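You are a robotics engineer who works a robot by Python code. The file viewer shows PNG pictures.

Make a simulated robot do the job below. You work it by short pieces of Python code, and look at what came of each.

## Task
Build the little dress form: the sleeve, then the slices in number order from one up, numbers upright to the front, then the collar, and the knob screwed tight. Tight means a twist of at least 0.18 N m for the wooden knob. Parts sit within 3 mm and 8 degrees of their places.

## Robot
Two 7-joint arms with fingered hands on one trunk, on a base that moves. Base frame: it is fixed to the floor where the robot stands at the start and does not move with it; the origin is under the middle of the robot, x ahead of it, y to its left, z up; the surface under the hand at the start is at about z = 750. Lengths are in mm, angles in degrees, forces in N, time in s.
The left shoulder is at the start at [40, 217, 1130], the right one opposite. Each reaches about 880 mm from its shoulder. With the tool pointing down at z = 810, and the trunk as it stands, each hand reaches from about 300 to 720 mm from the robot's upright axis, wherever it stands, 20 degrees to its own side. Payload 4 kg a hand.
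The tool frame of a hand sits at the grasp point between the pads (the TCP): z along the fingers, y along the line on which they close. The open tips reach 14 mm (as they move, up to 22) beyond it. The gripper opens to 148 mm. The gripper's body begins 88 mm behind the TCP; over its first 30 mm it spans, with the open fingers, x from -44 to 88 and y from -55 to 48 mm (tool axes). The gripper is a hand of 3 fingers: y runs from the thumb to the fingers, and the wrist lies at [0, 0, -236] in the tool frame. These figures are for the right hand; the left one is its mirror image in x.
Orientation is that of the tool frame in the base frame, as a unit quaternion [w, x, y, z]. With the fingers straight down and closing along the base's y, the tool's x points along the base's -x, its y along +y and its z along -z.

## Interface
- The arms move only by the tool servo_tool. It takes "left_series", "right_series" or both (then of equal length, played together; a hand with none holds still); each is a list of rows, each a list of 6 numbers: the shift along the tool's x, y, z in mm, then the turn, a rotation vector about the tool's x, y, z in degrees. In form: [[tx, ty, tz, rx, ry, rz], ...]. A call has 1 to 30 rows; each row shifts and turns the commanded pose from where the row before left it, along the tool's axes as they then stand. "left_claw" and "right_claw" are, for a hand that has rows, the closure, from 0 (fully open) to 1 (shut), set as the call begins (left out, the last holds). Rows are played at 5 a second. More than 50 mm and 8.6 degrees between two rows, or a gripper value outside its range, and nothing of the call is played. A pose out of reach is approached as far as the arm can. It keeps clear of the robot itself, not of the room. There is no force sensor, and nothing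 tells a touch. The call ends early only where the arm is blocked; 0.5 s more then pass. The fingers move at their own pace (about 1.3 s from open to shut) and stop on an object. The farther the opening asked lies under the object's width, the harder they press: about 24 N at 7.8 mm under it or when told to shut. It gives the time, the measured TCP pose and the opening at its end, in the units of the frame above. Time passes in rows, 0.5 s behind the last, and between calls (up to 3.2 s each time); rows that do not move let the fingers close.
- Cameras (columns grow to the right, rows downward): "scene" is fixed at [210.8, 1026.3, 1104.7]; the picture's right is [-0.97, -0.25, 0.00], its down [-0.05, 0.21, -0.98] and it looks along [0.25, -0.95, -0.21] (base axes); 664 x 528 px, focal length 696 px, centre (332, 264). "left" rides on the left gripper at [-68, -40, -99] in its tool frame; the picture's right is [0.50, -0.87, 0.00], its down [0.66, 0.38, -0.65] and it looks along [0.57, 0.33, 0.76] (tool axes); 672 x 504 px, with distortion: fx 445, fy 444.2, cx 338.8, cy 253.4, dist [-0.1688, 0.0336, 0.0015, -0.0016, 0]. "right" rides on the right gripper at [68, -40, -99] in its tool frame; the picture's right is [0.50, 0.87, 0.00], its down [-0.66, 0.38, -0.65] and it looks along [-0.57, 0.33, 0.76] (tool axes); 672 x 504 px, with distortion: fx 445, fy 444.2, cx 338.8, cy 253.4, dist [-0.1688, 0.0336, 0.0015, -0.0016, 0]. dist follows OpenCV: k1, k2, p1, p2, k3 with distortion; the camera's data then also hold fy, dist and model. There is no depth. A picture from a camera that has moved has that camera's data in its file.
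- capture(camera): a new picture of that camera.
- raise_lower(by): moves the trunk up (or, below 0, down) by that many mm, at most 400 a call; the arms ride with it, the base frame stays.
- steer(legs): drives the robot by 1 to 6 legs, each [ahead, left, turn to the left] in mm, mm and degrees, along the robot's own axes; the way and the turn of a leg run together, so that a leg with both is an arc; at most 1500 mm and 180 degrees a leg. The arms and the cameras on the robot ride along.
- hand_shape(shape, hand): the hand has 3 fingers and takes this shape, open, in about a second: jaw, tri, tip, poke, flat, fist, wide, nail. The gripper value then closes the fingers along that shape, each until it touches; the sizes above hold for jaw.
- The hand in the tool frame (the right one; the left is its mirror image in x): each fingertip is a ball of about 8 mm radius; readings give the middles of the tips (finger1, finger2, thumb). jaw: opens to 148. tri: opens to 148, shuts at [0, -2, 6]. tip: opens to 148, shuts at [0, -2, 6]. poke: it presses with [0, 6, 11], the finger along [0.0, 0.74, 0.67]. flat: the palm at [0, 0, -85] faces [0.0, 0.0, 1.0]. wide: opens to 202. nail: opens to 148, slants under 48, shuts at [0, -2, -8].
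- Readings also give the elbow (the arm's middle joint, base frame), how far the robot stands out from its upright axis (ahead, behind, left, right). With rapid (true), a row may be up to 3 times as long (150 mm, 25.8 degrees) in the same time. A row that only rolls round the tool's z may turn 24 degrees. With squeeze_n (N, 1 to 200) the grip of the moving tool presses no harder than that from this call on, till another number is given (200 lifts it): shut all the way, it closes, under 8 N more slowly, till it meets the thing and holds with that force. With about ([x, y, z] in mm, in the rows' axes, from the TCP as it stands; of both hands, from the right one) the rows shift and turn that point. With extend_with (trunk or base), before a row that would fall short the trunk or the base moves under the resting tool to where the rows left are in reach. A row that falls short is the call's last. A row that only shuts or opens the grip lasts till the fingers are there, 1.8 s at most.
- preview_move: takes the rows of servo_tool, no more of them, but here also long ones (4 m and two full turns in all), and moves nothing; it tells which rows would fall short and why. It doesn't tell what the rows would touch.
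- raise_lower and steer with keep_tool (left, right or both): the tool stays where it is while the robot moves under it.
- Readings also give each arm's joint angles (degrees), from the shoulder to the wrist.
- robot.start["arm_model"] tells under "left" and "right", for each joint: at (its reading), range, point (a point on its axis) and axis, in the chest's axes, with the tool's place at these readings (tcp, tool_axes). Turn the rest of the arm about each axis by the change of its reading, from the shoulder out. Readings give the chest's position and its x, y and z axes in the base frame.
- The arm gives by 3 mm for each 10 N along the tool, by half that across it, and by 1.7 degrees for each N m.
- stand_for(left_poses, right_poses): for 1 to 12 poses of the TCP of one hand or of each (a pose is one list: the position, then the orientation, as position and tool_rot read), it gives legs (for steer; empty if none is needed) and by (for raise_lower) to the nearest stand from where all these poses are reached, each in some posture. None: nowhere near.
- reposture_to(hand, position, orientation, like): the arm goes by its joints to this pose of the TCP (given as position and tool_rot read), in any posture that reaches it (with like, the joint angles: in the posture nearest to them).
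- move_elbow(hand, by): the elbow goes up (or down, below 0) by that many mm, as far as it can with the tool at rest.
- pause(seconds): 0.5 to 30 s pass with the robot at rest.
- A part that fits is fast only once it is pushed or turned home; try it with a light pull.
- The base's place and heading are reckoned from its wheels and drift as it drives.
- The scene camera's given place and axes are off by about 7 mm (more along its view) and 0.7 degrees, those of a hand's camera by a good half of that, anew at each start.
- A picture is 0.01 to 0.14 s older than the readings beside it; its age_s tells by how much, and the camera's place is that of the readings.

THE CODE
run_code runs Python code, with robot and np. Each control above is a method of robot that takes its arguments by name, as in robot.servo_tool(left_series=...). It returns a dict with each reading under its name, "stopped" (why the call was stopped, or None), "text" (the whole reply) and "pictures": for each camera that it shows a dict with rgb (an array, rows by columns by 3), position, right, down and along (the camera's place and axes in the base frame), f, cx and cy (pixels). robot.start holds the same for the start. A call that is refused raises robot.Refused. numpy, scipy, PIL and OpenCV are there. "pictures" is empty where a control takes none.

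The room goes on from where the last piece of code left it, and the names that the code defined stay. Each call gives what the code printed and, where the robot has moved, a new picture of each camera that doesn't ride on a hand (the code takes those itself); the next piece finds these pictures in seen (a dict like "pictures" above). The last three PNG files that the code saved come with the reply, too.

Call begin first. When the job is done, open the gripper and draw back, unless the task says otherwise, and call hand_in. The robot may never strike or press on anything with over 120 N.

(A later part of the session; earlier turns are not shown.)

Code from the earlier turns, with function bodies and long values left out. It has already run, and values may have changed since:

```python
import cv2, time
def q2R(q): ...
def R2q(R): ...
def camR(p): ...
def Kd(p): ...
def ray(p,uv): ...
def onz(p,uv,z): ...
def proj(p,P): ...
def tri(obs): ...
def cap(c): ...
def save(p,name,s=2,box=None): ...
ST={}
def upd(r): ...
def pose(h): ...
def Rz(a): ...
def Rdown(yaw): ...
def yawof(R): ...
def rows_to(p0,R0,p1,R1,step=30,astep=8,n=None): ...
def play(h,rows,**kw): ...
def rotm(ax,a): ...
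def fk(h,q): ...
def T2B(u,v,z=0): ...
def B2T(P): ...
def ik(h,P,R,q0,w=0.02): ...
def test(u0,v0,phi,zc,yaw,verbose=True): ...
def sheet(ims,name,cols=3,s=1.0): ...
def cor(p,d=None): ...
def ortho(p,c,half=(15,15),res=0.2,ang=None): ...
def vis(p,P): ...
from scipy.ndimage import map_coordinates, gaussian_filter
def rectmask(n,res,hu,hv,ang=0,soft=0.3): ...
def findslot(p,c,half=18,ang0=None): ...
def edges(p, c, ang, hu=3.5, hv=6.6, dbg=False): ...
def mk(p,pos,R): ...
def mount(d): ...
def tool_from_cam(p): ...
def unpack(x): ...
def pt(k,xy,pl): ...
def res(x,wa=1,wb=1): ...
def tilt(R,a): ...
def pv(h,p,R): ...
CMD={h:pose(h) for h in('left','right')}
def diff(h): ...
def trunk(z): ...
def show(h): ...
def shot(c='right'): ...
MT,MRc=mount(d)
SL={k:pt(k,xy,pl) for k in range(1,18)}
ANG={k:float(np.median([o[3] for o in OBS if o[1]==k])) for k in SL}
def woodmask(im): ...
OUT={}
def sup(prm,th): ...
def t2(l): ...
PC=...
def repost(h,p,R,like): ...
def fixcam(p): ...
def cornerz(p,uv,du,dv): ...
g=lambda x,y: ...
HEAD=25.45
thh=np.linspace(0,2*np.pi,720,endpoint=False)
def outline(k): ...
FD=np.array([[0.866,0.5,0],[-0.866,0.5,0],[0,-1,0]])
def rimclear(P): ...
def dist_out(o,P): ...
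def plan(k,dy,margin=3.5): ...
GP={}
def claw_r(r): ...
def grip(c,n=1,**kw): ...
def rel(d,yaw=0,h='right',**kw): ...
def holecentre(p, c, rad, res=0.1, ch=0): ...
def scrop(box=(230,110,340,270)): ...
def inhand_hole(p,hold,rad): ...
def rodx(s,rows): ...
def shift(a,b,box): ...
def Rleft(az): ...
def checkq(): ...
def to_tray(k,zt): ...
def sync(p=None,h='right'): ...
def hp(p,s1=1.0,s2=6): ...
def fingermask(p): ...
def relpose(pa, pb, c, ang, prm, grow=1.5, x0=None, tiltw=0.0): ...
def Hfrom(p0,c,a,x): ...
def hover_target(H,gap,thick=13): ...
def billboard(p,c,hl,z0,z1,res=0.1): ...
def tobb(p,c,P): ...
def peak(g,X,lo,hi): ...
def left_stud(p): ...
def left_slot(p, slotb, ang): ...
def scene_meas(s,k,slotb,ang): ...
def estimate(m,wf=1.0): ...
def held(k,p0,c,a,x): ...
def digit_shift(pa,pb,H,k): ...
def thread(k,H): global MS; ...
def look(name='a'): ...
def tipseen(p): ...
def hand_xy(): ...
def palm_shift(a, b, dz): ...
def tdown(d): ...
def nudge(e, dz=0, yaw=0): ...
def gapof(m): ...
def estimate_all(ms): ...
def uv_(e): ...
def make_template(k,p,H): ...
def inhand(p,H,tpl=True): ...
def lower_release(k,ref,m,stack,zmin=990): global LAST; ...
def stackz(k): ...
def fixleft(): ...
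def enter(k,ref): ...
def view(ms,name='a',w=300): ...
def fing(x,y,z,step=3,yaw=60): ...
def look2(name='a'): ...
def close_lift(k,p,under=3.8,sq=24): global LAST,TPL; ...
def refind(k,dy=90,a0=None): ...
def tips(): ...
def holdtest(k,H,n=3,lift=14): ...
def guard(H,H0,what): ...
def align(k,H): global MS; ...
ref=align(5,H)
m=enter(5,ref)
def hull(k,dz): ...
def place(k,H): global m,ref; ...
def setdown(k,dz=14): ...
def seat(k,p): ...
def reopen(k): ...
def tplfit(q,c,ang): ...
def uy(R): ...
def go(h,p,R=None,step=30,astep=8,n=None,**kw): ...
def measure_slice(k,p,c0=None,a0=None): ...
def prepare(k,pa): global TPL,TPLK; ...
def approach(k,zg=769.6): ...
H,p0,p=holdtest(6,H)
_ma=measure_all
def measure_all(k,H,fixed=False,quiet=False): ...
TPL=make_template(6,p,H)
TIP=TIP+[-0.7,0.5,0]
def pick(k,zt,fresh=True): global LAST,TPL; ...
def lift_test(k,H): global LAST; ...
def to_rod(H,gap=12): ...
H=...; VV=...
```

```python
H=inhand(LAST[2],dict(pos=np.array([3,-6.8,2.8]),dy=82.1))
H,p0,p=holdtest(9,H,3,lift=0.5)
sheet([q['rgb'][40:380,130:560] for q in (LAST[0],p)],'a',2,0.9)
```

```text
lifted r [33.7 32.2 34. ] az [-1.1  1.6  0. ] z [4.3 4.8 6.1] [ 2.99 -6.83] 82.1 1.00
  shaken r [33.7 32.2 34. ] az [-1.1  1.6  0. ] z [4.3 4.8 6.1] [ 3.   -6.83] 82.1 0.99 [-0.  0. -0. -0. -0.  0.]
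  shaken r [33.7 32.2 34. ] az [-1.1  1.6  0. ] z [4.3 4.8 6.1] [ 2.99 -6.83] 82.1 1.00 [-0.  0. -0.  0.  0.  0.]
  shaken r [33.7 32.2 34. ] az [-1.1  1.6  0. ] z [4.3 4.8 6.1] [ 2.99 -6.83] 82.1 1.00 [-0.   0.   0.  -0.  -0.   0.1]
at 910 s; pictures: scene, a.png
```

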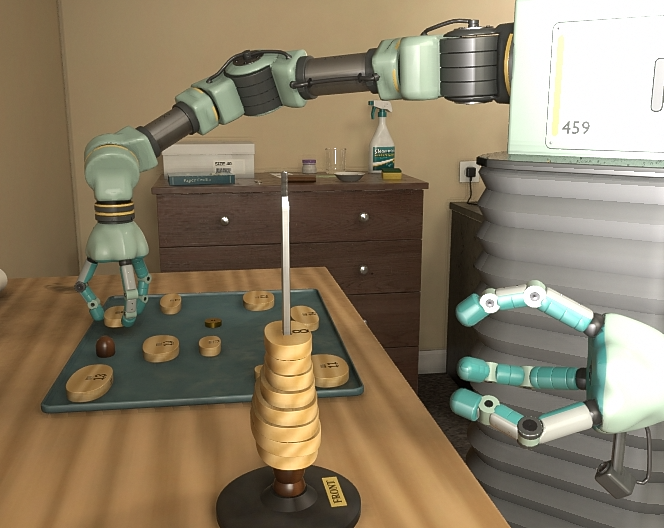

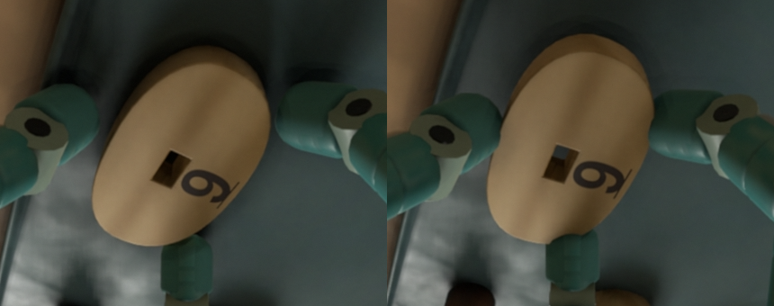

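```python
def lift_test(k,H):
    global LAST
    sync();rel([0,0,14],step=4);p0=fixcam(shot());H1=inhand(p0,H);LAST=LAST[:2]+[p0];pf=p0;Hf=H1
    assert H1['mx']>0.85 and np.linalg.norm(H1['pos']-H['pos'])<2.5,('moved on lift',H1)
    for i in range(4):
        for j in range(4): nudge(np.array([1,-1])*(-1)**j*1.0)
        p=fixcam(shot());H2=inhand(p,H1);LAST[2]=p;d=np.linalg.norm(H2['pos']-H1['pos']);da=abs(H2['dy']-H1['dy']);H1=H2
        if d<0.25 and da<0.5: break
    c=pf['Pf']+pf['Rf']@Hf['pos'];x=relpose(pf,p,c,yawof(pf['Rf'])-Hf['dy'],OUT[k])
    print('  lifted',Hf['pos'][:2].round(1),'%.1f %.2f'%(Hf['dy'],Hf['mx']),'shaken x%d'%(i+1),H2['pos'][:2].round(1),'%.1f'%H2['dy'],'tilt',x[3:5].round(1))
    assert H2['mx']>0.88 and d<0.25 and np.hypot(x[3],x[4])<2.5,'creeps'
    rel([0,0,25],step=12);return H2
VV=[];sync(p);rel([0,0,25],step=12);place(9,H);VV+=[ref,m]
H=pick(10,1180);place(10,H);VV+=[ref,m];view(VV)
```

```text
aligned in 3: u 0.19 v 0.89 yaw -0.0 bias [ 0.1 -0.2  0.   0.2] | read [-0.8  1.   5.6] L -0.9 m0.91 gap 5.0 S f 1.9/1 b -0.1/22 rod -6.2
  entered, digit shifts [0. 0.] [0. 0.]
  bottom 1026.7 digit shift [ 0.  -0.2] 0.99
  bottom 1012.2 digit shift [-0.2 -0.2] 0.99
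  bottom 974.0 digit shift [-0.2 -0.2] 0.95
  at slice: err [-1.18 -0.1   0.37] tries 1 slot 0.96 7.2 13.5
  before [-0.5 -7.8  2.9] 90.0 closed [-1.9 -7.3] 87.0 1.00 r-model [-3.6  0.7 -4.7]
  lifted [-1.1 -7.8] 86.0 1.00 shaken x2 [-1.5 -8.3] 86.8 tilt [0.5 0.2]
  aligned in 4: u 0.47 v 0.02 yaw -0.0 bias [ 0.3 -0.1  0.   0.1] | read [0.  0.8 4.8] L -0.1 m0.93 gap 4.5 S f -4.6/0 b -0.5/20 rod -6.2
  entered, digit shifts [0. 0.] [0.  0.2]
  bottom 1026.8 digit shift [0.  0.2] 0.99
  bottom 1012.3 digit shift [0. 0.] 0.99
  bottom 973.9 digit shift [0. 0.] 0.96
at 1010 s; pictures: scene, a.png
```

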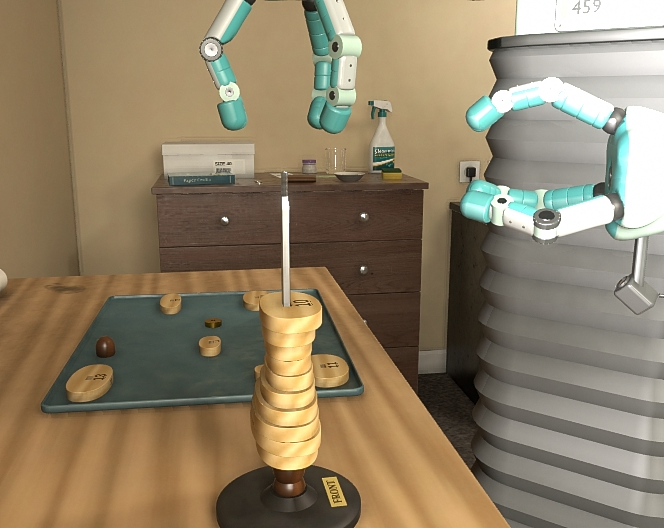

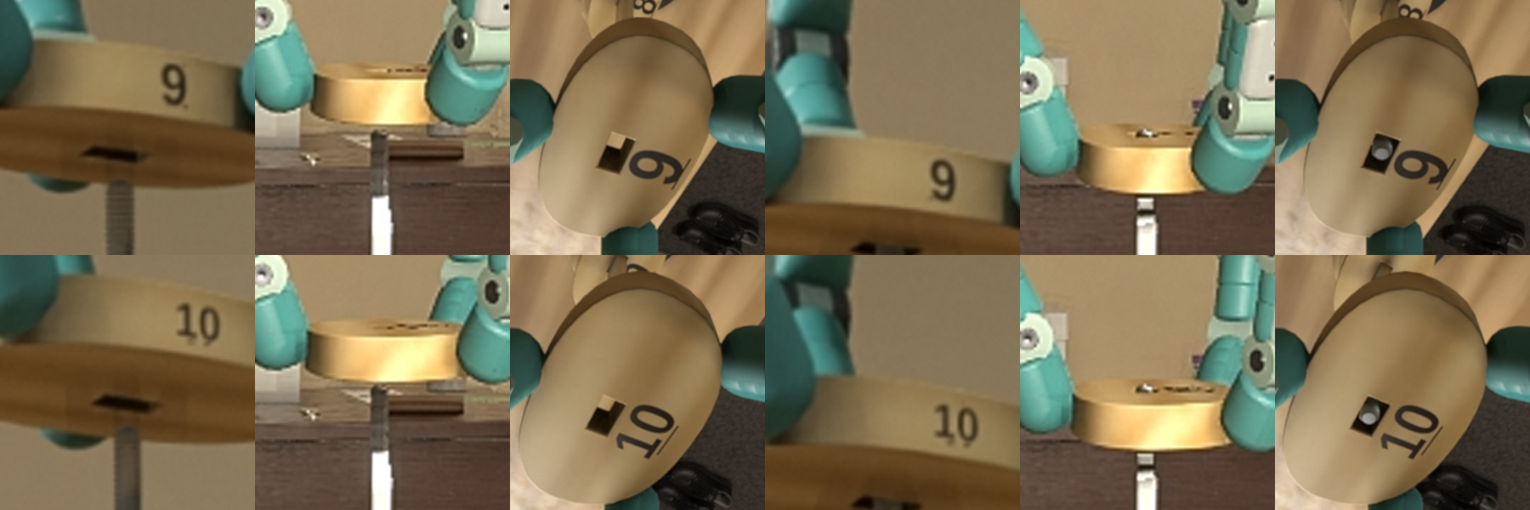

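```python
def stack_height(k,z0):
    p=fixcam(shot());best=None
    for z in np.arange(z0-6,z0+6.1,1.0):
        c,a,mx=tplfit(p,np.r_[TIP[:2],z],HEAD)
        vd=(p['position']-TIP)[:2];vd/=np.linalg.norm(vd);off=(c-TIP)[:2]@vd
        if mx>0.5 and (best is None or abs(off)<abs(best[1])): best=(z,off,a-HEAD,mx)
    return best
print('stack',stack_height(10,stackz(10)),stackz(10))
k=11;to_tray(11,1215);p=fixcam(shot());c,a,mx,su,sv=measure_slice(11,p);print(c-SL[11],a-ANG[11],mx)
im=ortho(p,c,(55,70),0.15,a).copy();nu,nv=im.shape[0]//2,im.shape[1]//2
for u_,v_ in sup(OUT[11],thh[::10]): cv2.circle(im,(int(nv-v_/0.15),int(nu-u_/0.15)),2,(255,0,0),-1)
im2=ortho(p,c-[0,0,7],(55,70),0.15,a).copy();g=GP[11]
for d in FD@Rdown(90).T:
    f=d*(g['r']+2.5)+[g['off'],0,0];cv2.circle(im2,(int(nv-f[1]/0.15),int(nu-f[0]/0.15)),int(8/0.15),(255,0,0),2)
sheet([im,im2],'a',2,0.7);show('right')
```

```text
stack None 946
[0.75 0.06 0.  ] 0.4210690793541616 0.9808220863342285
right T [459.6 -34.7 835.7] yaw 112.7 dif [ 0.62 -0.73  0.7   0.22 -0.29 -0.24] gap 76.8 q [  69   66 -100  136 -145   92   94] chest z 1214.2
at 1020 s; pictures: scene, a.png
```

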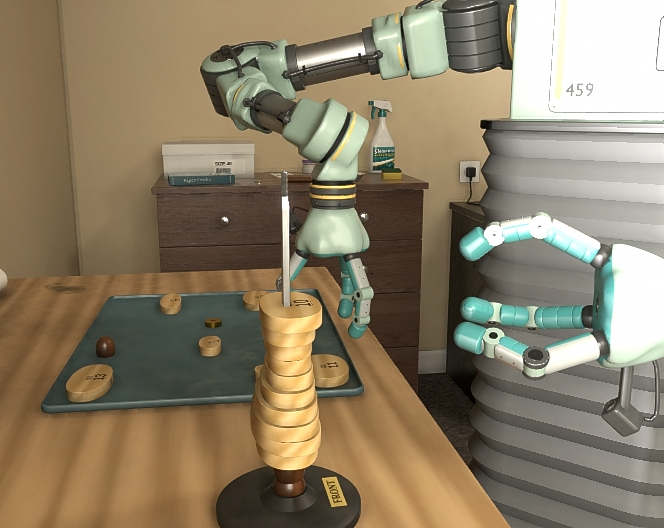

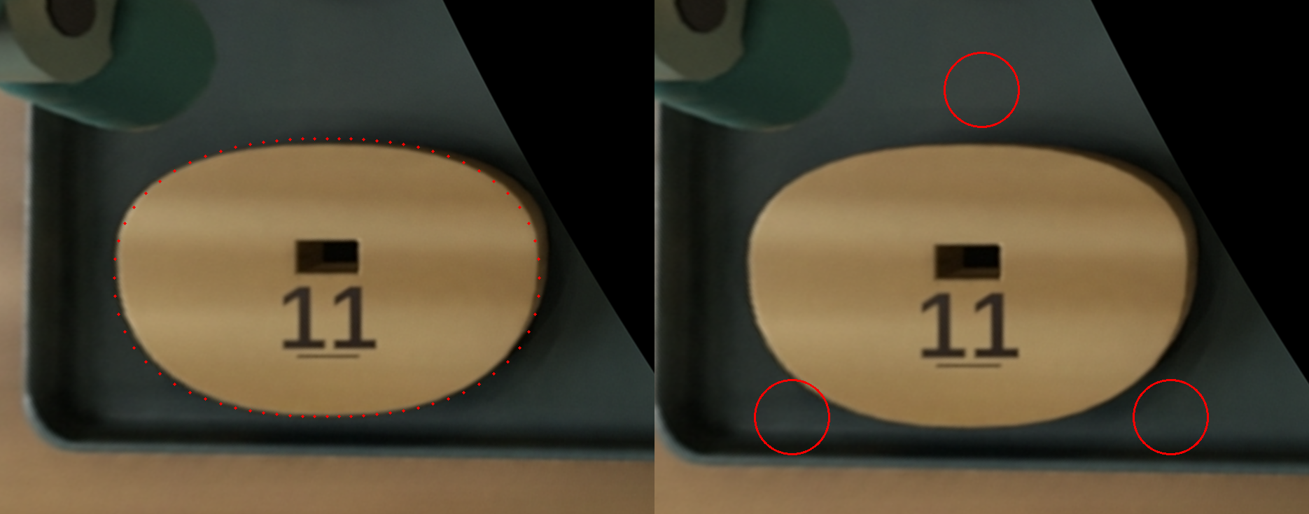

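```python
OUT[11]=np.array([-5.1,45.2,29.2,2.33]);GP[11]=plan(11,90);GP[11].update(m=2.5,du=1.2)
grip(claw_r(GP[11]['r']+6));grip(claw_r(GP[11]['r']+2.5))
H=pick(11,1215,fresh=False);place(11,H)
def scene_stack(k):
    s=cap('scene');face=TIP+Rz(HEAD)@[0,6,0];im,L,Z,n,d=billboard(s,face,15,-140,0);b=im[...,2]-0.55*im[...,0]
    lr=-6.0;pr=b[:,abs(L-lr)<1.5].mean(1);g=np.gradient(gaussian_filter(pr,3));z0=stackz(k)-TIP[2]-2.9
    zt,_=peak(-g,Z,z0-9,z0+9);return TIP[2]+zt+2.9
print('stack top',scene_stack(11),stackz(11))
```

```text
at slice: err [ 0.03 -1.27  0.6 ] tries 1 slot 0.97 7.2 13.6
  before [  1.2 -10.    2.9] 90.0 closed [ 2.2 -9.8] 90.8 0.99 r-model [-0.1 -4.2 -3.1]
  lifted [  1.9 -10.2] 90.9 0.97 shaken x2 [  1.9 -10.6] 90.7 tilt [0.5 0.1]
  aligned in 1: u 0.41 v 0.54 yaw 0.2 bias [-0.2  0.3  0.  -0.3] | read [-0.2 -0.1  3.5] L -0.7 m0.94 gap 3.6 S f -4.1/-0 b -0.7/23 rod -6.2
  entered, digit shifts [0. 0.] [0. 0.]
  bottom 1026.0 digit shift [0. 0.] 1.00
  bottom 1012.5 digit shift [0. 0.] 0.99
  bottom 973.4 digit shift [0. 0.] 0.95
stack top 956.8324037758633 959
at 1072 s; pictures: scene, a.png
```

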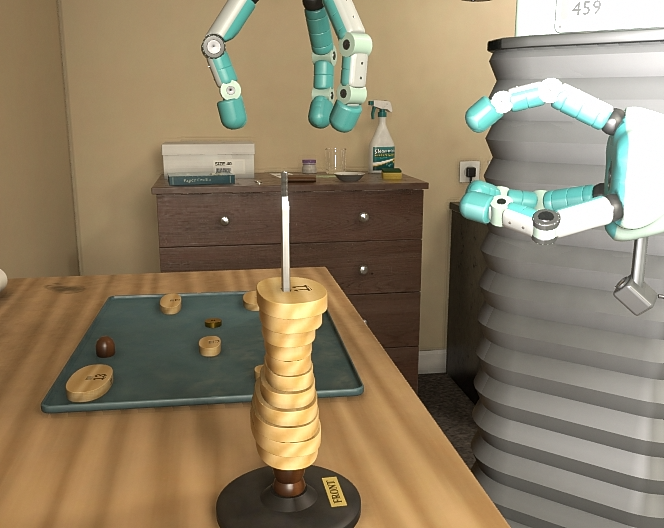

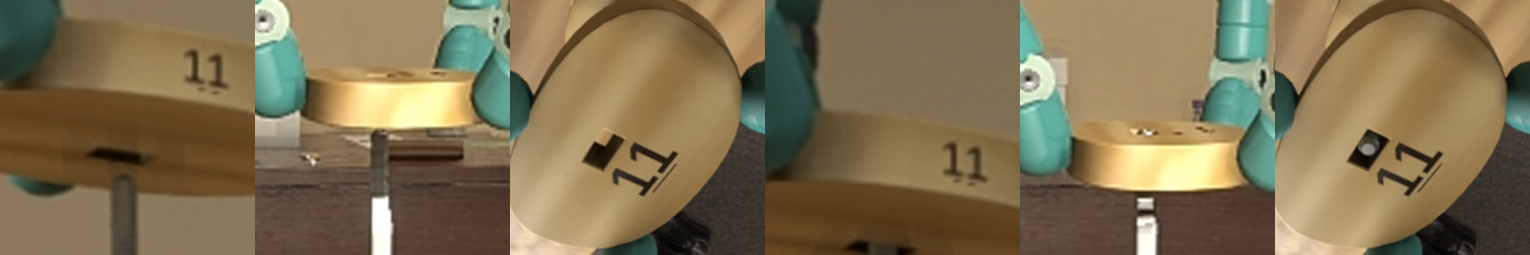

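```python
GP[13]=plan(13,270);GP[13]['m']=2.5;print(GP[13]['rim'])
VV=[]
for k,zt in((12,1200),(13,1165)):
    print(k);H=pick(k,zt);place(k,H);VV+=[ref,m];print('stack top',scene_stack(k),stackz(k))
view(VV)
```

```text
2.071985641991432
12
  at slice: err [ 0.94  0.43 -0.42] tries 1 slot 0.97 7.3 13.6
  before [  0.3 -11.    3.4] 90.1 closed [ -0.4 -10.8] 90.9 1.00 r-model [-4.6 -4.1 -2.1]
  lifted [ -0.5 -10.9] 90.9 1.00 shaken x1 [ -0.5 -10.9] 90.8 tilt [-0.  0.]
  aligned in 2: u 0.28 v 0.47 yaw -0.3 bias [ 0.  -0.3  0.   0.3] | read [0.2 0.9 3.5] L -0.5 m0.93 gap 4.2 S f -3.0/55 b 0.1/26 rod -6.2
  entered, digit shifts [0. 0.] [0. 0.]
  bottom 1026.5 digit shift [0. 0.] 1.00
  bottom 1010.9 digit shift [0. 0.] 0.98
  bottom 973.7 digit shift [0.2 0. ] 0.96
stack top 969.81708932955 972
13
  at slice: err [-0.93  0.53 -0.21] tries 1 slot 0.86 7.2 13.1
  before [ 0.9 -7.6  3.1] 270.2 closed [ 1.9 -8.3] 268.5 0.98 r-model [-5.  -4.8 -0.9]
  lifted [ 2.  -8.5] 268.5 1.00 shaken x1 [ 2.  -8.4] 268.4 tilt [-0.2  0.1]
  aligned in 3: u 0.21 v 0.06 yaw -0.2 bias [-0.1  0.4  0.2  0. ] | read [0.5 1.1 4.8] L -0.0 m0.94 gap 3.9 S f -0.0/71 b -2.9/5 rod -6.2
  entered, digit shifts [0. 0.] [0. 0.]
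  bottom 1025.7 digit shift [0. 0.] 1.00
  bottom 1011.3 digit shift [0. 0.] 0.99
  bottom 973.3 digit shift [0. 0.] 0.99
stack top 983.1569460214301 985
at 1193 s; pictures: scene, a.png
```

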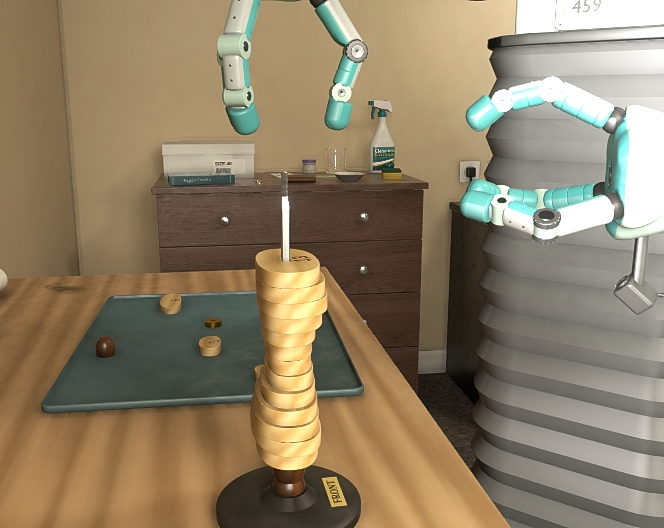

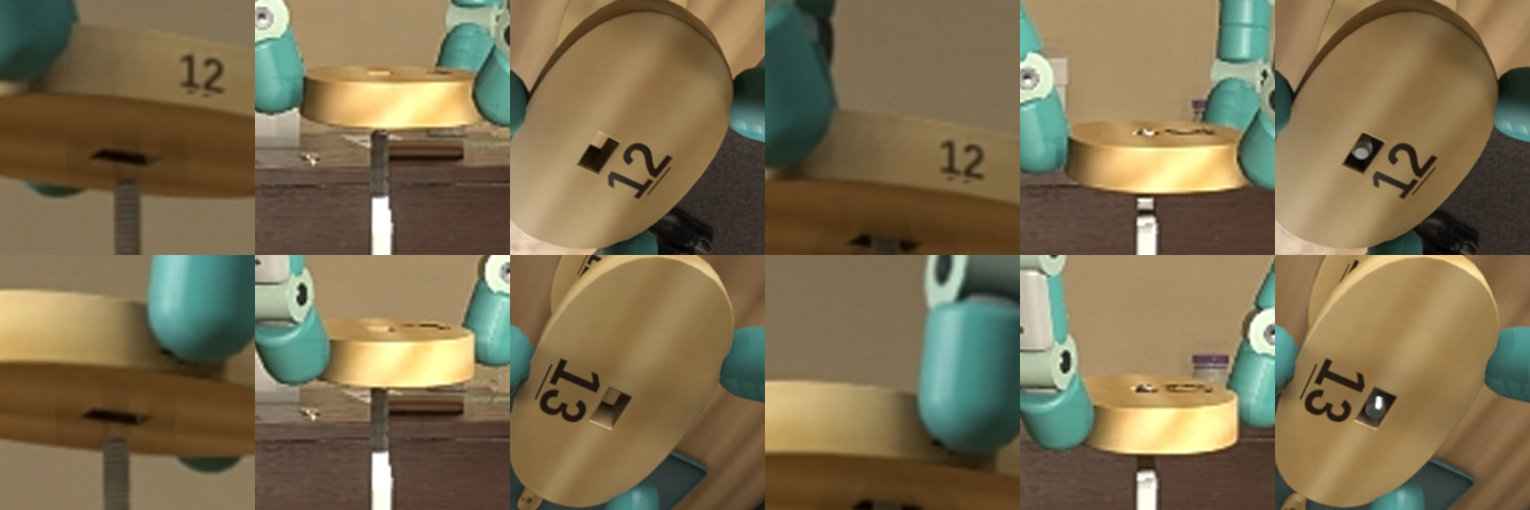

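```python
H=pick(14,1220);sheet([q['rgb'][10:380,130:560] for q in LAST],'a',3,0.8)
```

```text
at slice: err [-0.82  0.01 -0.06] tries 1 slot 0.97 7.1 13.6
  before [-0.1 -6.2  3.3] 90.4 closed [-0.3 -7.6] 92.1 1.00 r-model [-3.9 -6.2 -1.6]
  lifted [-0.2 -7.8] 92.0 1.00 shaken x1 [-0.2 -7.8] 92.1 tilt [-0.  0.]
at 1225 s; pictures: scene, a.png
```

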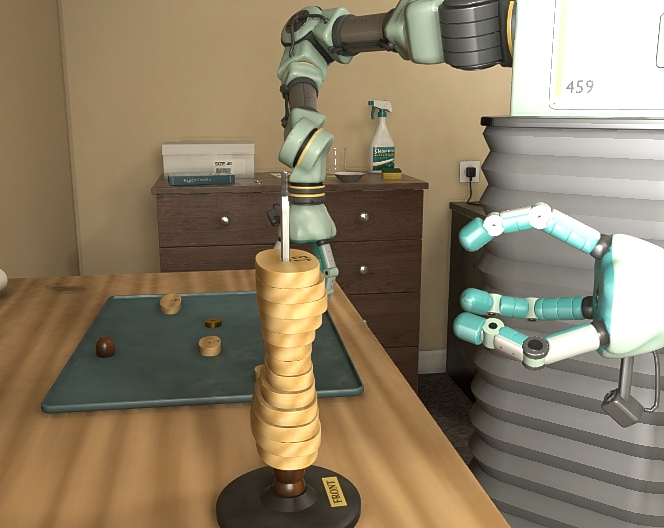

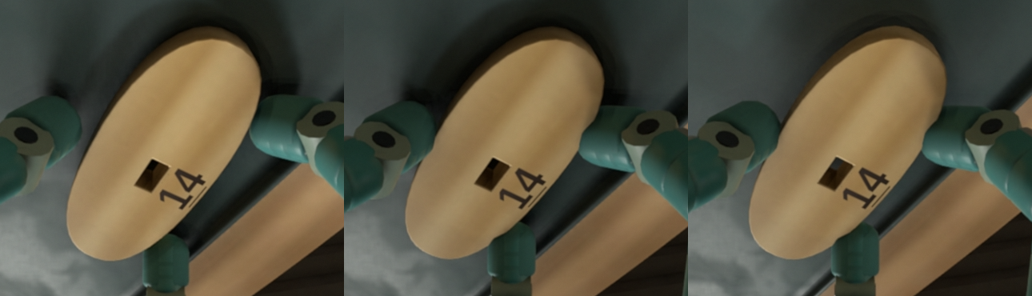

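```python
def stackz(k): return 815+13*k
VV=[];place(14,H);VV+=[ref,m];print('stack top',scene_stack(14),stackz(14))
H=pick(15,1175);place(15,H);VV+=[ref,m];print('stack top',scene_stack(15),stackz(15));view(VV)
```

```text
aligned in 3: u -0.13 v 0.08 yaw 0.1 bias [ 0.2 -0.2 -0.1  0.3] | read [-0.   0.6  3.2] L 0.1 m0.94 gap 2.7 S f 0.1/64 b 0.9/13 rod -6.2
  entered, digit shifts [0.2 0. ] [0.2 0. ]
  bottom 1026.3 digit shift [0.4 0. ] 0.99
  bottom 1012.2 digit shift [0.4 0.2] 0.96
  bottom 985.3 digit shift [ 0.4 -0.2] 0.93
stack top 996.5106985458056 997
  at slice: err [-1.13  0.27 -0.3 ] tries 2 slot 0.96 7.2 13.7
  before [-0.5 -4.1  3.2] 89.9 closed [-1.1 -5.2] 91.0 1.00 r-model [-5.3 -5.6 -2.6]
  lifted [-1.2 -5.4] 91.3 1.00 shaken x1 [-1.2 -5.4] 91.3 tilt [0. 0.]
  aligned in 1: u 0.03 v 0.10 yaw -0.0 bias [ 0.2 -0.1 -0.1  0.3] | read [0.4 0.5 4.4] L -0.1 m0.95 gap 4.2 S f -0.1/59 b 0.5/20 rod -6.1
  entered, digit shifts [0.2 0. ] [0.4 0. ]
  bottom 1027.7 digit shift [0.4 0. ] 0.98
  bottom 1011.4 digit shift [0.4 0. ] 0.94
  bottom 997.9 digit shift [0.4 0. ] 0.91
stack top 1009.4683357413222 1010
at 1317 s; pictures: scene, a.png
```

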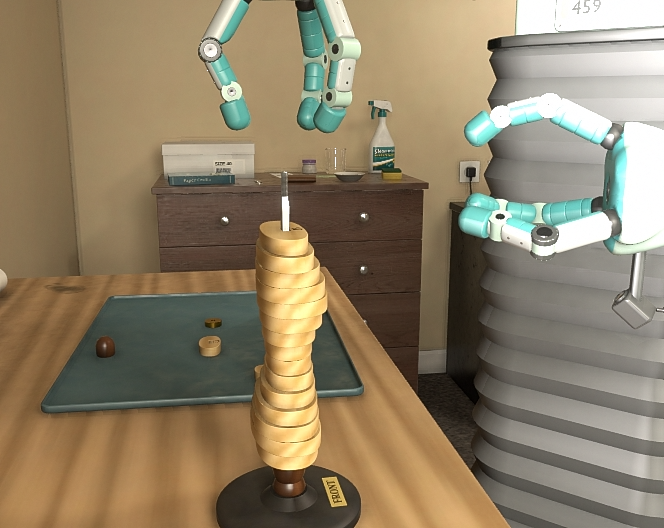

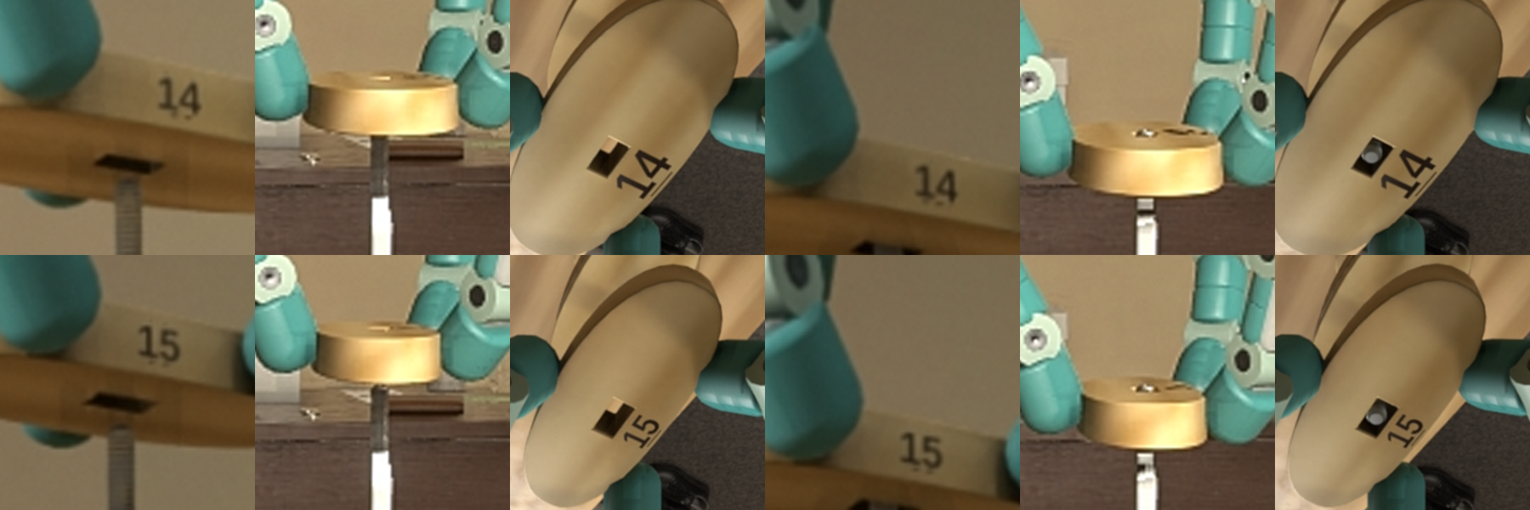

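```python
def scene_meas(s,k,slotb,ang):
    im,L,Z,n,d=billboard(s,TIP,60,-60,40);lrod=-6.2;zs=-21.9
    o=np.c_[sup(OUT[k],thh),np.zeros(720)]@Rz(ang).T+slotb;q=tobb(s,TIP,o);out=[]
    for sg in(1,-1):
        i=np.argmax(sg*q[:,0]);le=q[i,0]+lrod;z=q[i,1]+zs+19.5
        pr=im[(Z>z+1.5)&(Z<z+6)][...,0].mean(0);e,st=peak(-sg*np.gradient(gaussian_filter(pr,3)),L,le-3,le+3);out.append((e-le,st*10))
    return lrod,zs,6,out,n,im
H=pick(16,1190);place(16,H);print('stack top',scene_stack(16),stackz(16))
```

```text
at slice: err [ 0.76 -0.1   0.59] tries 2 slot 0.97 7.2 13.5
  before [ 0.2 -3.4  2.8] 90.0 closed [ 0.6 -2.6] 90.7 0.99 r-model [-3.7 -3.  -2.7]
  lifted [ 0.7 -2.2] 91.0 1.00 shaken x2 [ 0.8 -1.9] 90.2 tilt [ 0.1 -0.3]
Traceback (most recent call last):
  File "code95", line 9, in <module>
    H=pick(16,1190);place(16,H);print('stack top',scene_stack(16),stackz(16))
                    ~~~~~^^^^^^
  File "code76", line 25, in place
    H0=H;H,p=to_rod(H,gap=10);guard(H,H0,'carry');ref=align(k,H);m=enter(k,ref);view([ref,m])
             ~~~~~~^^^^^^^^^^
  File "code87", line 14, in to_rod
    p=fixcam(shot());sync(p);H0=H;H=inhand(p,H);guard(H,H0,'carry');tg,R=hover_target(H,gap);go('right',tg,R,step=8)
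                                                ~~~~~^^^^^^^^^^^^^^
  File "code74", line 3, in guard
    assert H['mx']>0.85 and np.linalg.norm(H['pos']-H0['pos'])<1.6 and abs(H['dy']-H0['dy'])<3,('creep '+what,H,H0)
           ^^^^^^^^^^^^^^^^^^^^^^^^^^^^^^^^^^^^^^^^^^^^^^^^^^^^^^^^^^^^^^^^^^^^^^^^^^^^^^^^^^^
AssertionError: ('creep carry', {'pos': array([ 2.5 , -2.2 ,  2.83]), 'dy': np.float64(92.42290254092151), 'mx': np.float64(0.973640344369852), 'su': 0, 'sv': 0}, {'pos': array([ 0.82, -1.87,  2.83]), 'dy': np.float64(90.23511326484211), 'mx': np.float64(0.9957481157045776), 'su': 0, 'sv': 0})
at 1360 s; pictures: scene
```

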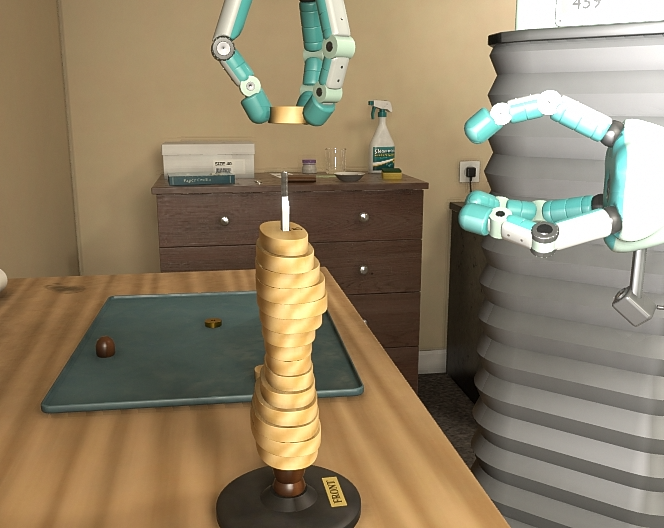

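```python
p=fixcam(shot());H1=inhand(p,H);upd(robot.pause(seconds=3));p=fixcam(shot());H2=inhand(p,H1);print(H1,H2,tips())
pl_=cap('left');s=cap('scene')
sheet([cv2.resize(p['rgb'][100:340,200:480],(420,360),interpolation=cv2.INTER_CUBIC),cv2.resize(pl_['rgb'][::-1,::-1][300:444,250:418],(420,360),interpolation=cv2.INTER_CUBIC),cv2.resize(s['rgb'][75:159,238:336],(420,360),interpolation=cv2.INTER_CUBIC)],'a',3,1)
```

```text
{'pos': array([ 2.48, -2.28,  2.83]), 'dy': np.float64(92.63731743523287), 'mx': np.float64(0.9715667384375476), 'su': 0, 'sv': 0} {'pos': array([ 3.37, -2.75,  2.83]), 'dy': np.float64(90.25197817717068), 'mx': np.float64(0.9736628322924503), 'su': 0, 'sv': 0} r [27.  25.7 25.7] az [-0.5  2.1  0.9] z [6.2 4.9 4.5]
at 1364 s; pictures: scene, a.png
```

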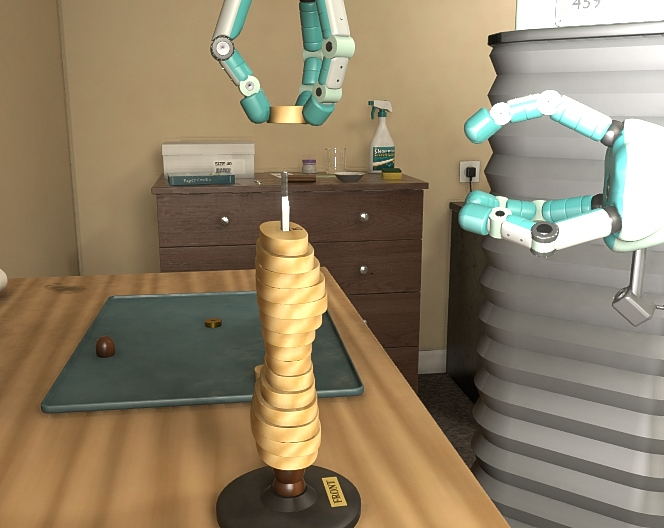

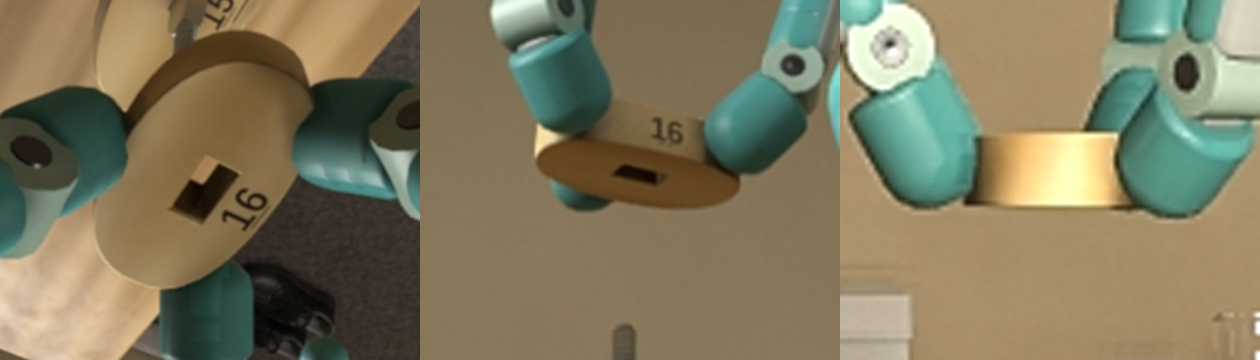

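```python
H=H2;sync(p);tg,R=hover_target(H,8);go('right',tg,R,step=8)
for i in range(4):
    p=fixcam(shot());H=inhand(p,H);print(ST['t'],H['pos'],'%.1f %.2f'%(H['dy'],H['mx']),tips())
```

```text
1366.4 [ 3.11 -2.46  2.83] 91.2 0.98 r [26.  25.7 25.7] az [-2.3  2.1  0.9] z [5.9 4.9 4.5]
1366.9 [ 3.11 -2.46  2.83] 91.2 0.98 r [26.  25.7 25.7] az [-2.3  2.1  0.9] z [5.9 4.9 4.5]
1367.4 [ 3.11 -2.46  2.83] 91.2 0.98 r [26.  25.7 25.7] az [-2.3  2.1  0.9] z [5.9 4.9 4.5]
1367.9 [ 3.11 -2.46  2.83] 91.2 0.98 r [26.  25.7 25.7] az [-2.3  2.1  0.9] z [5.9 4.9 4.5]
at 1368 s; pictures: scene
```

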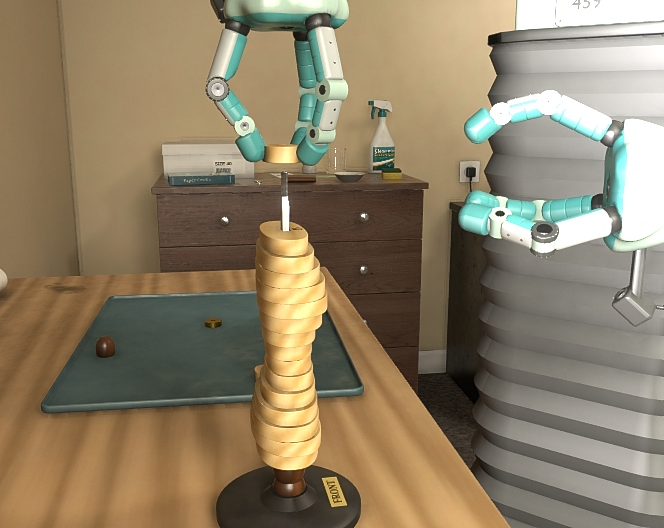

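```python
TPL=make_template(16,p,H)
ref=align(16,H);m=enter(16,ref);view([ref,m]);lower_release(16,ref,m,stackz(15)+0.7);print('stack top',scene_stack(16),stackz(16))
```

```text
aligned in 1: u -0.12 v -1.16 yaw -0.2 bias [ 0.5 -0.1  0.   0. ] | read [-0.  -0.5  3.5] L 1.1 m0.95 gap 4.2 S f -3.8/46 b -0.4/11 rod -6.2
  entered, digit shifts [-0.2  0. ] [-2.   0.2]
Traceback (most recent call last):
  File "code98", line 3, in <module>
    ref=align(16,H);m=enter(16,ref);view([ref,m]);lower_release(16,ref,m,stackz(15)+0.7);print('stack top',scene_stack(16),stackz(16))
                      ~~~~~^^^^^^^^
  File "code63", line 35, in enter
    assert np.linalg.norm(d2)<1.8,'rides up'
           ^^^^^^^^^^^^^^^^^^^^^^
AssertionError: rides up
at 1373 s; pictures: scene
```

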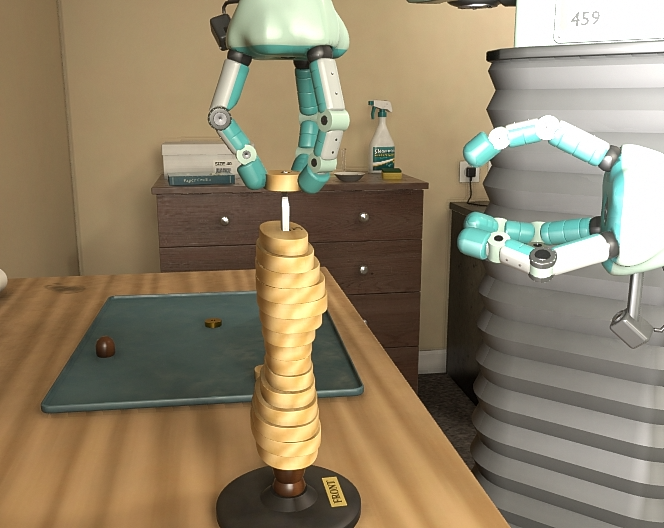

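```python
view(MS[-2:],w=340);m=MS[-1];h_=inhand(m['p'],ref['H']);print(ref['H'],h_,m['e0'],tips())
```

```text
{'pos': array([ 3.11, -2.45,  2.83]), 'dy': np.float64(91.23101699919478), 'mx': np.float64(0.9988891944033451), 'su': 0, 'sv': 0} {'pos': array([ 2.9 , -2.69,  2.83]), 'dy': np.float64(91.0823004904818), 'mx': np.float64(0.6568284224059431), 'su': 0, 'sv': 0} [  0.34  -0.36 -14.93] r [26.  25.7 25.7] az [-2.3  2.1  0.9] z [5.9 4.9 4.5]
at 1373 s; pictures: a.png
```

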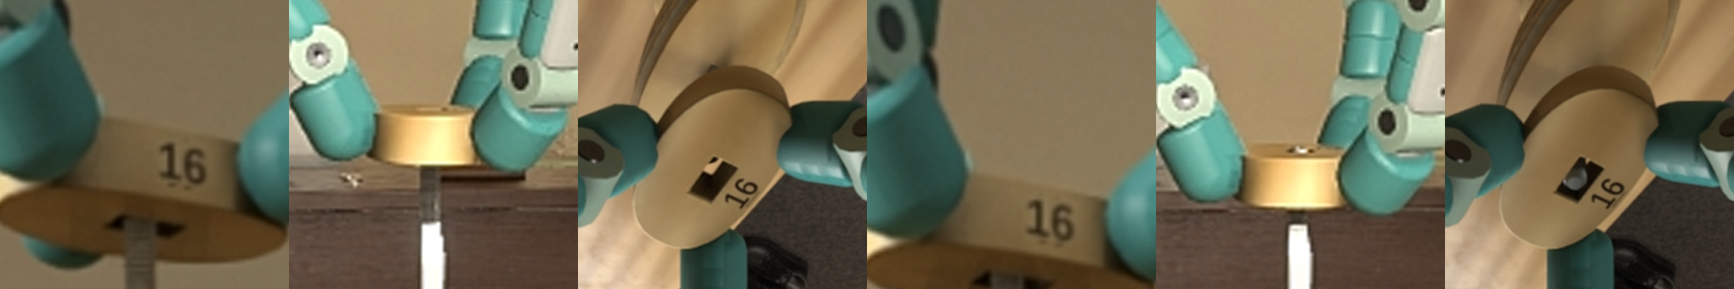

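```python
def digit_shift(pa,pb,H,k):
    R=Rdown(90);ang=90-H['dy'];qa=mk(pa,R@MT,R@MRc);qb=mk(pb,R@MT,R@MRc);hh=(3.6,5)
    c=R@H['pos']+Rz(ang)@[-5.0-hh[0],0,0]
    t=ortho(qa,c,hh,0.2,ang)[...,0].astype(np.float32);im=ortho(qb,c,(hh[0]+7,hh[1]+7),0.2,ang)[...,0].astype(np.float32)
    m=cv2.matchTemplate(im,t,cv2.TM_CCOEFF_NORMED);_,mx,_,loc=cv2.minMaxLoc(m);return np.array([35-loc[1],35-loc[0]])*0.2,mx
print(digit_shift(ref['p'],m['p'],ref['H'],16))
lower_release(16,ref,m,stackz(15)+0.7);print('stack top',scene_stack(16),stackz(16))
H=pick(17,1200);sheet([q['rgb'][100:340,200:480] for q in LAST],'a',3,1.2)
```

```text
(array([0.2, 0.2]), 0.9873194098472595)
  bottom 1027.9 digit shift [0.4 0. ] 0.99
  bottom 1010.5 digit shift [0.8 0.2] 0.91
stack top 1022.8523721896217 1023
  at slice: err [ 0.74  0.8  -0.49] tries 1 slot 0.95 7.2 13.4
  before [-0.2 -1.2  3.4] 90.4 closed [-0.4  1.1] 90.6 0.98 r-model [-2.  -0.8 -2.9]
  lifted [-0.4  1.1] 91.0 0.99 shaken x1 [-0.2  1.1] 90.7 tilt [0.5 0.3]
at 1407 s; pictures: scene, a.png
```

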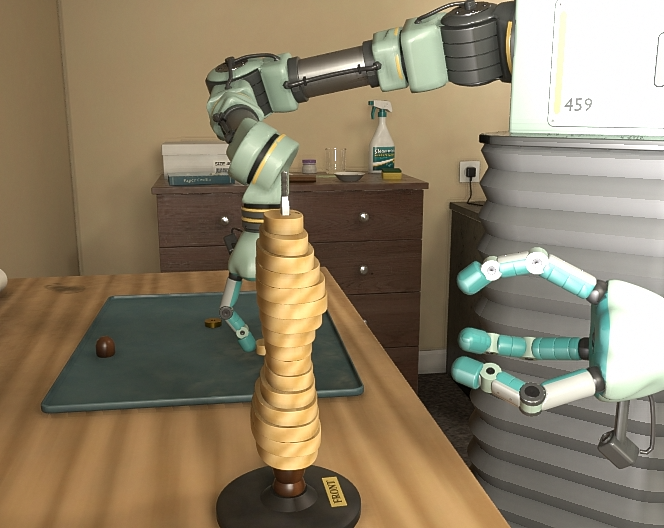

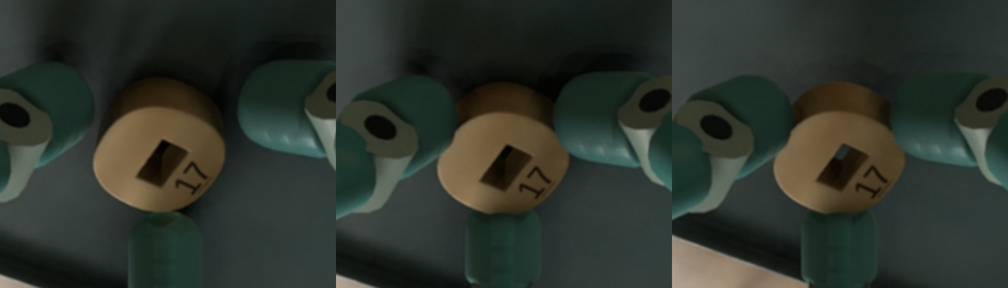

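```python
H0=H;H,p=to_rod(H,gap=10);guard(H,H0,'carry');ref=align(17,H);m=enter(17,ref);view([ref,m]);lower_release(17,ref,m,stackz(16)+0.7)
p=look('b')
```

```text
aligned in 2: u -0.02 v -0.50 yaw -0.6 bias [-0.3 -0.4  0.   0.4] | read [ 0.6 -0.6  3.3] L 0.4 m0.93 gap 3.9 S f -3.6/4 b 3.7/35 rod -6.2
  entered, digit shifts [-0.2 -0.2] [0.  0.6]
  bottom 1025.6 digit shift [-0.2  0.6] 0.98
at 1432 s; pictures: scene, a.png, b.png
```

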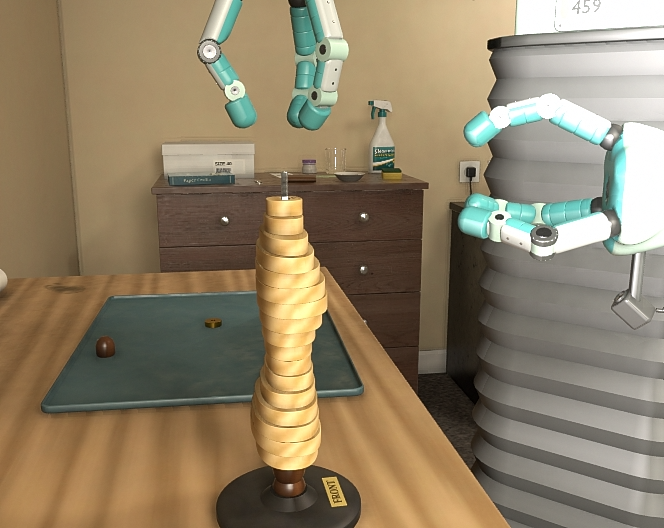

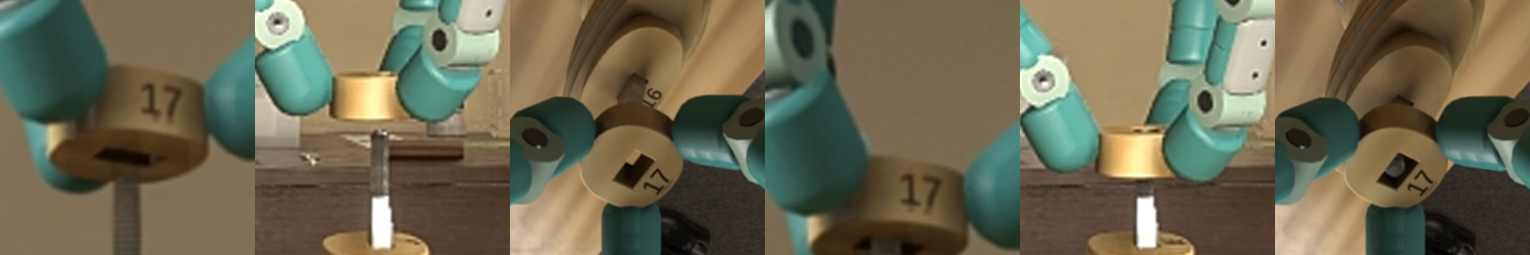

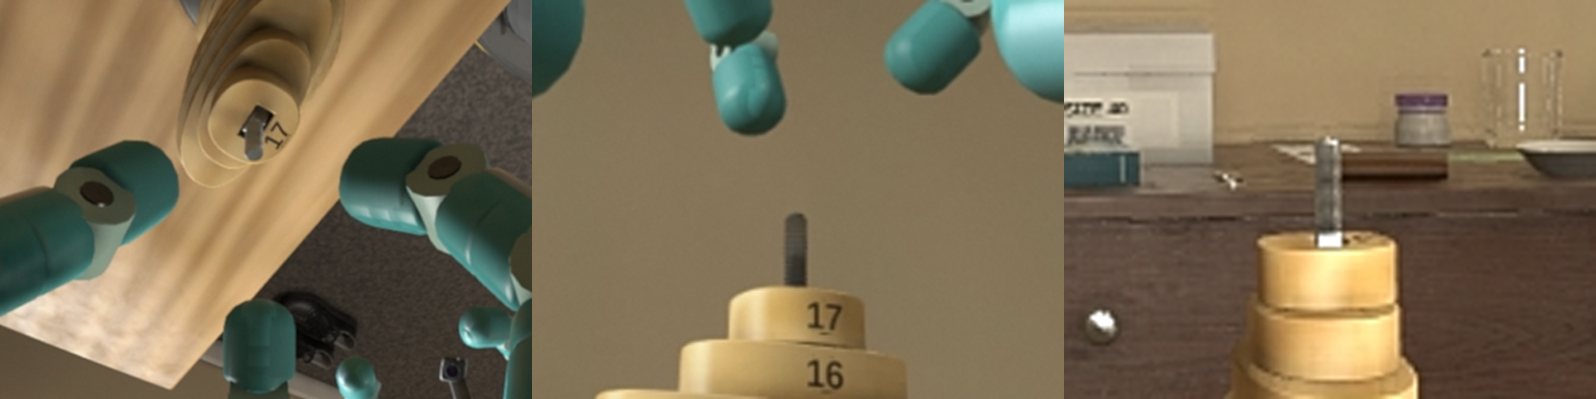

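```python
upd(robot.hand_shape(shape='nail',hand='right'));ims=[]
for gap in (48,38,28,20):
    grip(1-gap/148,squeeze_n=5);grip(1-gap/148,n=3);p=fixcam(shot());print(gap,ST['right_finger_gap'],tips());s=cap('scene');ims.append(cv2.resize(s['rgb'][60:150,225:335],(396,324),interpolation=cv2.INTER_CUBIC))
sheet(ims,'a',4,1);show('right')
```

```text
48 48.4 r [31.1 30.9 31.6] az [ 1.2 -1.6  0. ] z [-9.2 -7.7 -7.4]
38 38.5 r [26.9 27.1 27.7] az [0.7 0.3 1.2] z [-7.9 -7.6 -8.5]
28 27.5 r [22.3 22.5 21.8] az [ 0.7 -0.1 -0.3] z [-8.6 -7.9 -8.4]
20 20.4 r [17.3 18.7 17.9] az [ 1.3 -0.5  1.6] z [-8.3 -8.6 -8. ]
right T [ 547.3  268.4 1106.8] yaw 116.6 dif [-1.6 -2.6  1.8  0.   0.   0. ] gap 20.4 q [  91   24  -86   76 -128  116   56] chest z 1314.5
at 1444 s; pictures: scene, a.png
```

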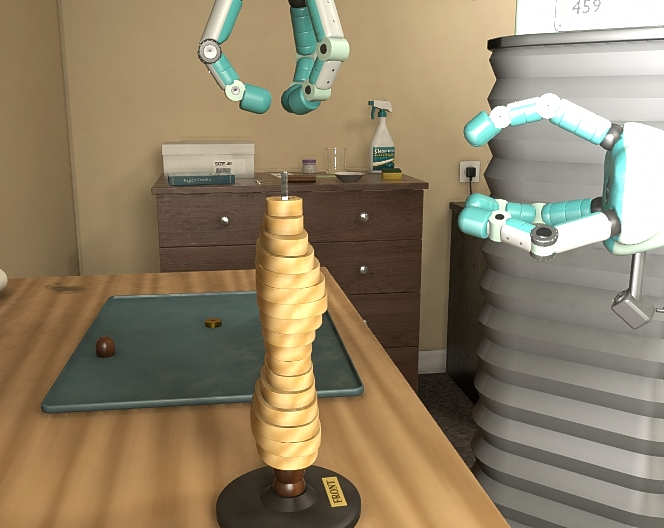

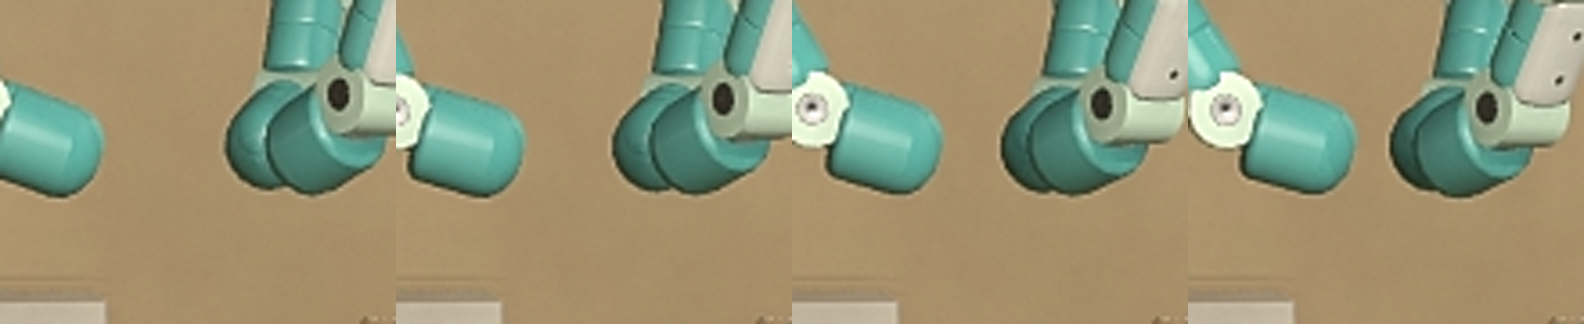

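```python
GP['collar']=dict(C=PC.copy(),yaw=115.0,r=24.0,off=0.0,m=3.0)
sync();to_tray('collar',1180);print(ST['right_finger_gap'],ST['right_shape'])
def disc(p,c,rad=14.0):
    # brass disc's top by its hole and rim
    c2,mx=holecentre(p,c,3.3);return c2,mx
for z,st in((795,15),(772,10),(759,4)):
    p=fixcam(shot());c,mx=disc(p,PC);print('z %.1f'%p['Pf'][2],c-PC,'%.2f'%mx,(c-p['Pf'])[:2]);assert mx>0.6 and np.linalg.norm(c-PC)<3
    sync(p);go('right',np.r_[c[:2],z],Rdown(115),step=st)
p=fixcam(shot());c,mx=disc(p,PC);print('z %.1f'%p['Pf'][2],c-PC,'%.2f'%mx,(c-p['Pf'])[:2]);sync(p);pa=p
s=cap('scene');sheet([p['rgb'][80:400,140:540],cv2.resize(s['rgb'][285:349,173:253],(400,320),interpolation=cv2.INTER_CUBIC)],'a',2,1.3)
```

```text
37.8 nail
z 835.6 [-0.12  0.27  0.  ] 0.98 [-3.07 -2.46]
z 792.6 [ 0.06 -0.63  0.  ] 0.94 [ 0.99 -0.58]
z 771.9 [-0.41 -0.07  0.  ] 0.69 [0.85 0.08]
z 758.2 [-0.12  0.27  0.  ] 0.62 [-0.14 -0.15]
at 1459 s; pictures: scene, a.png
```

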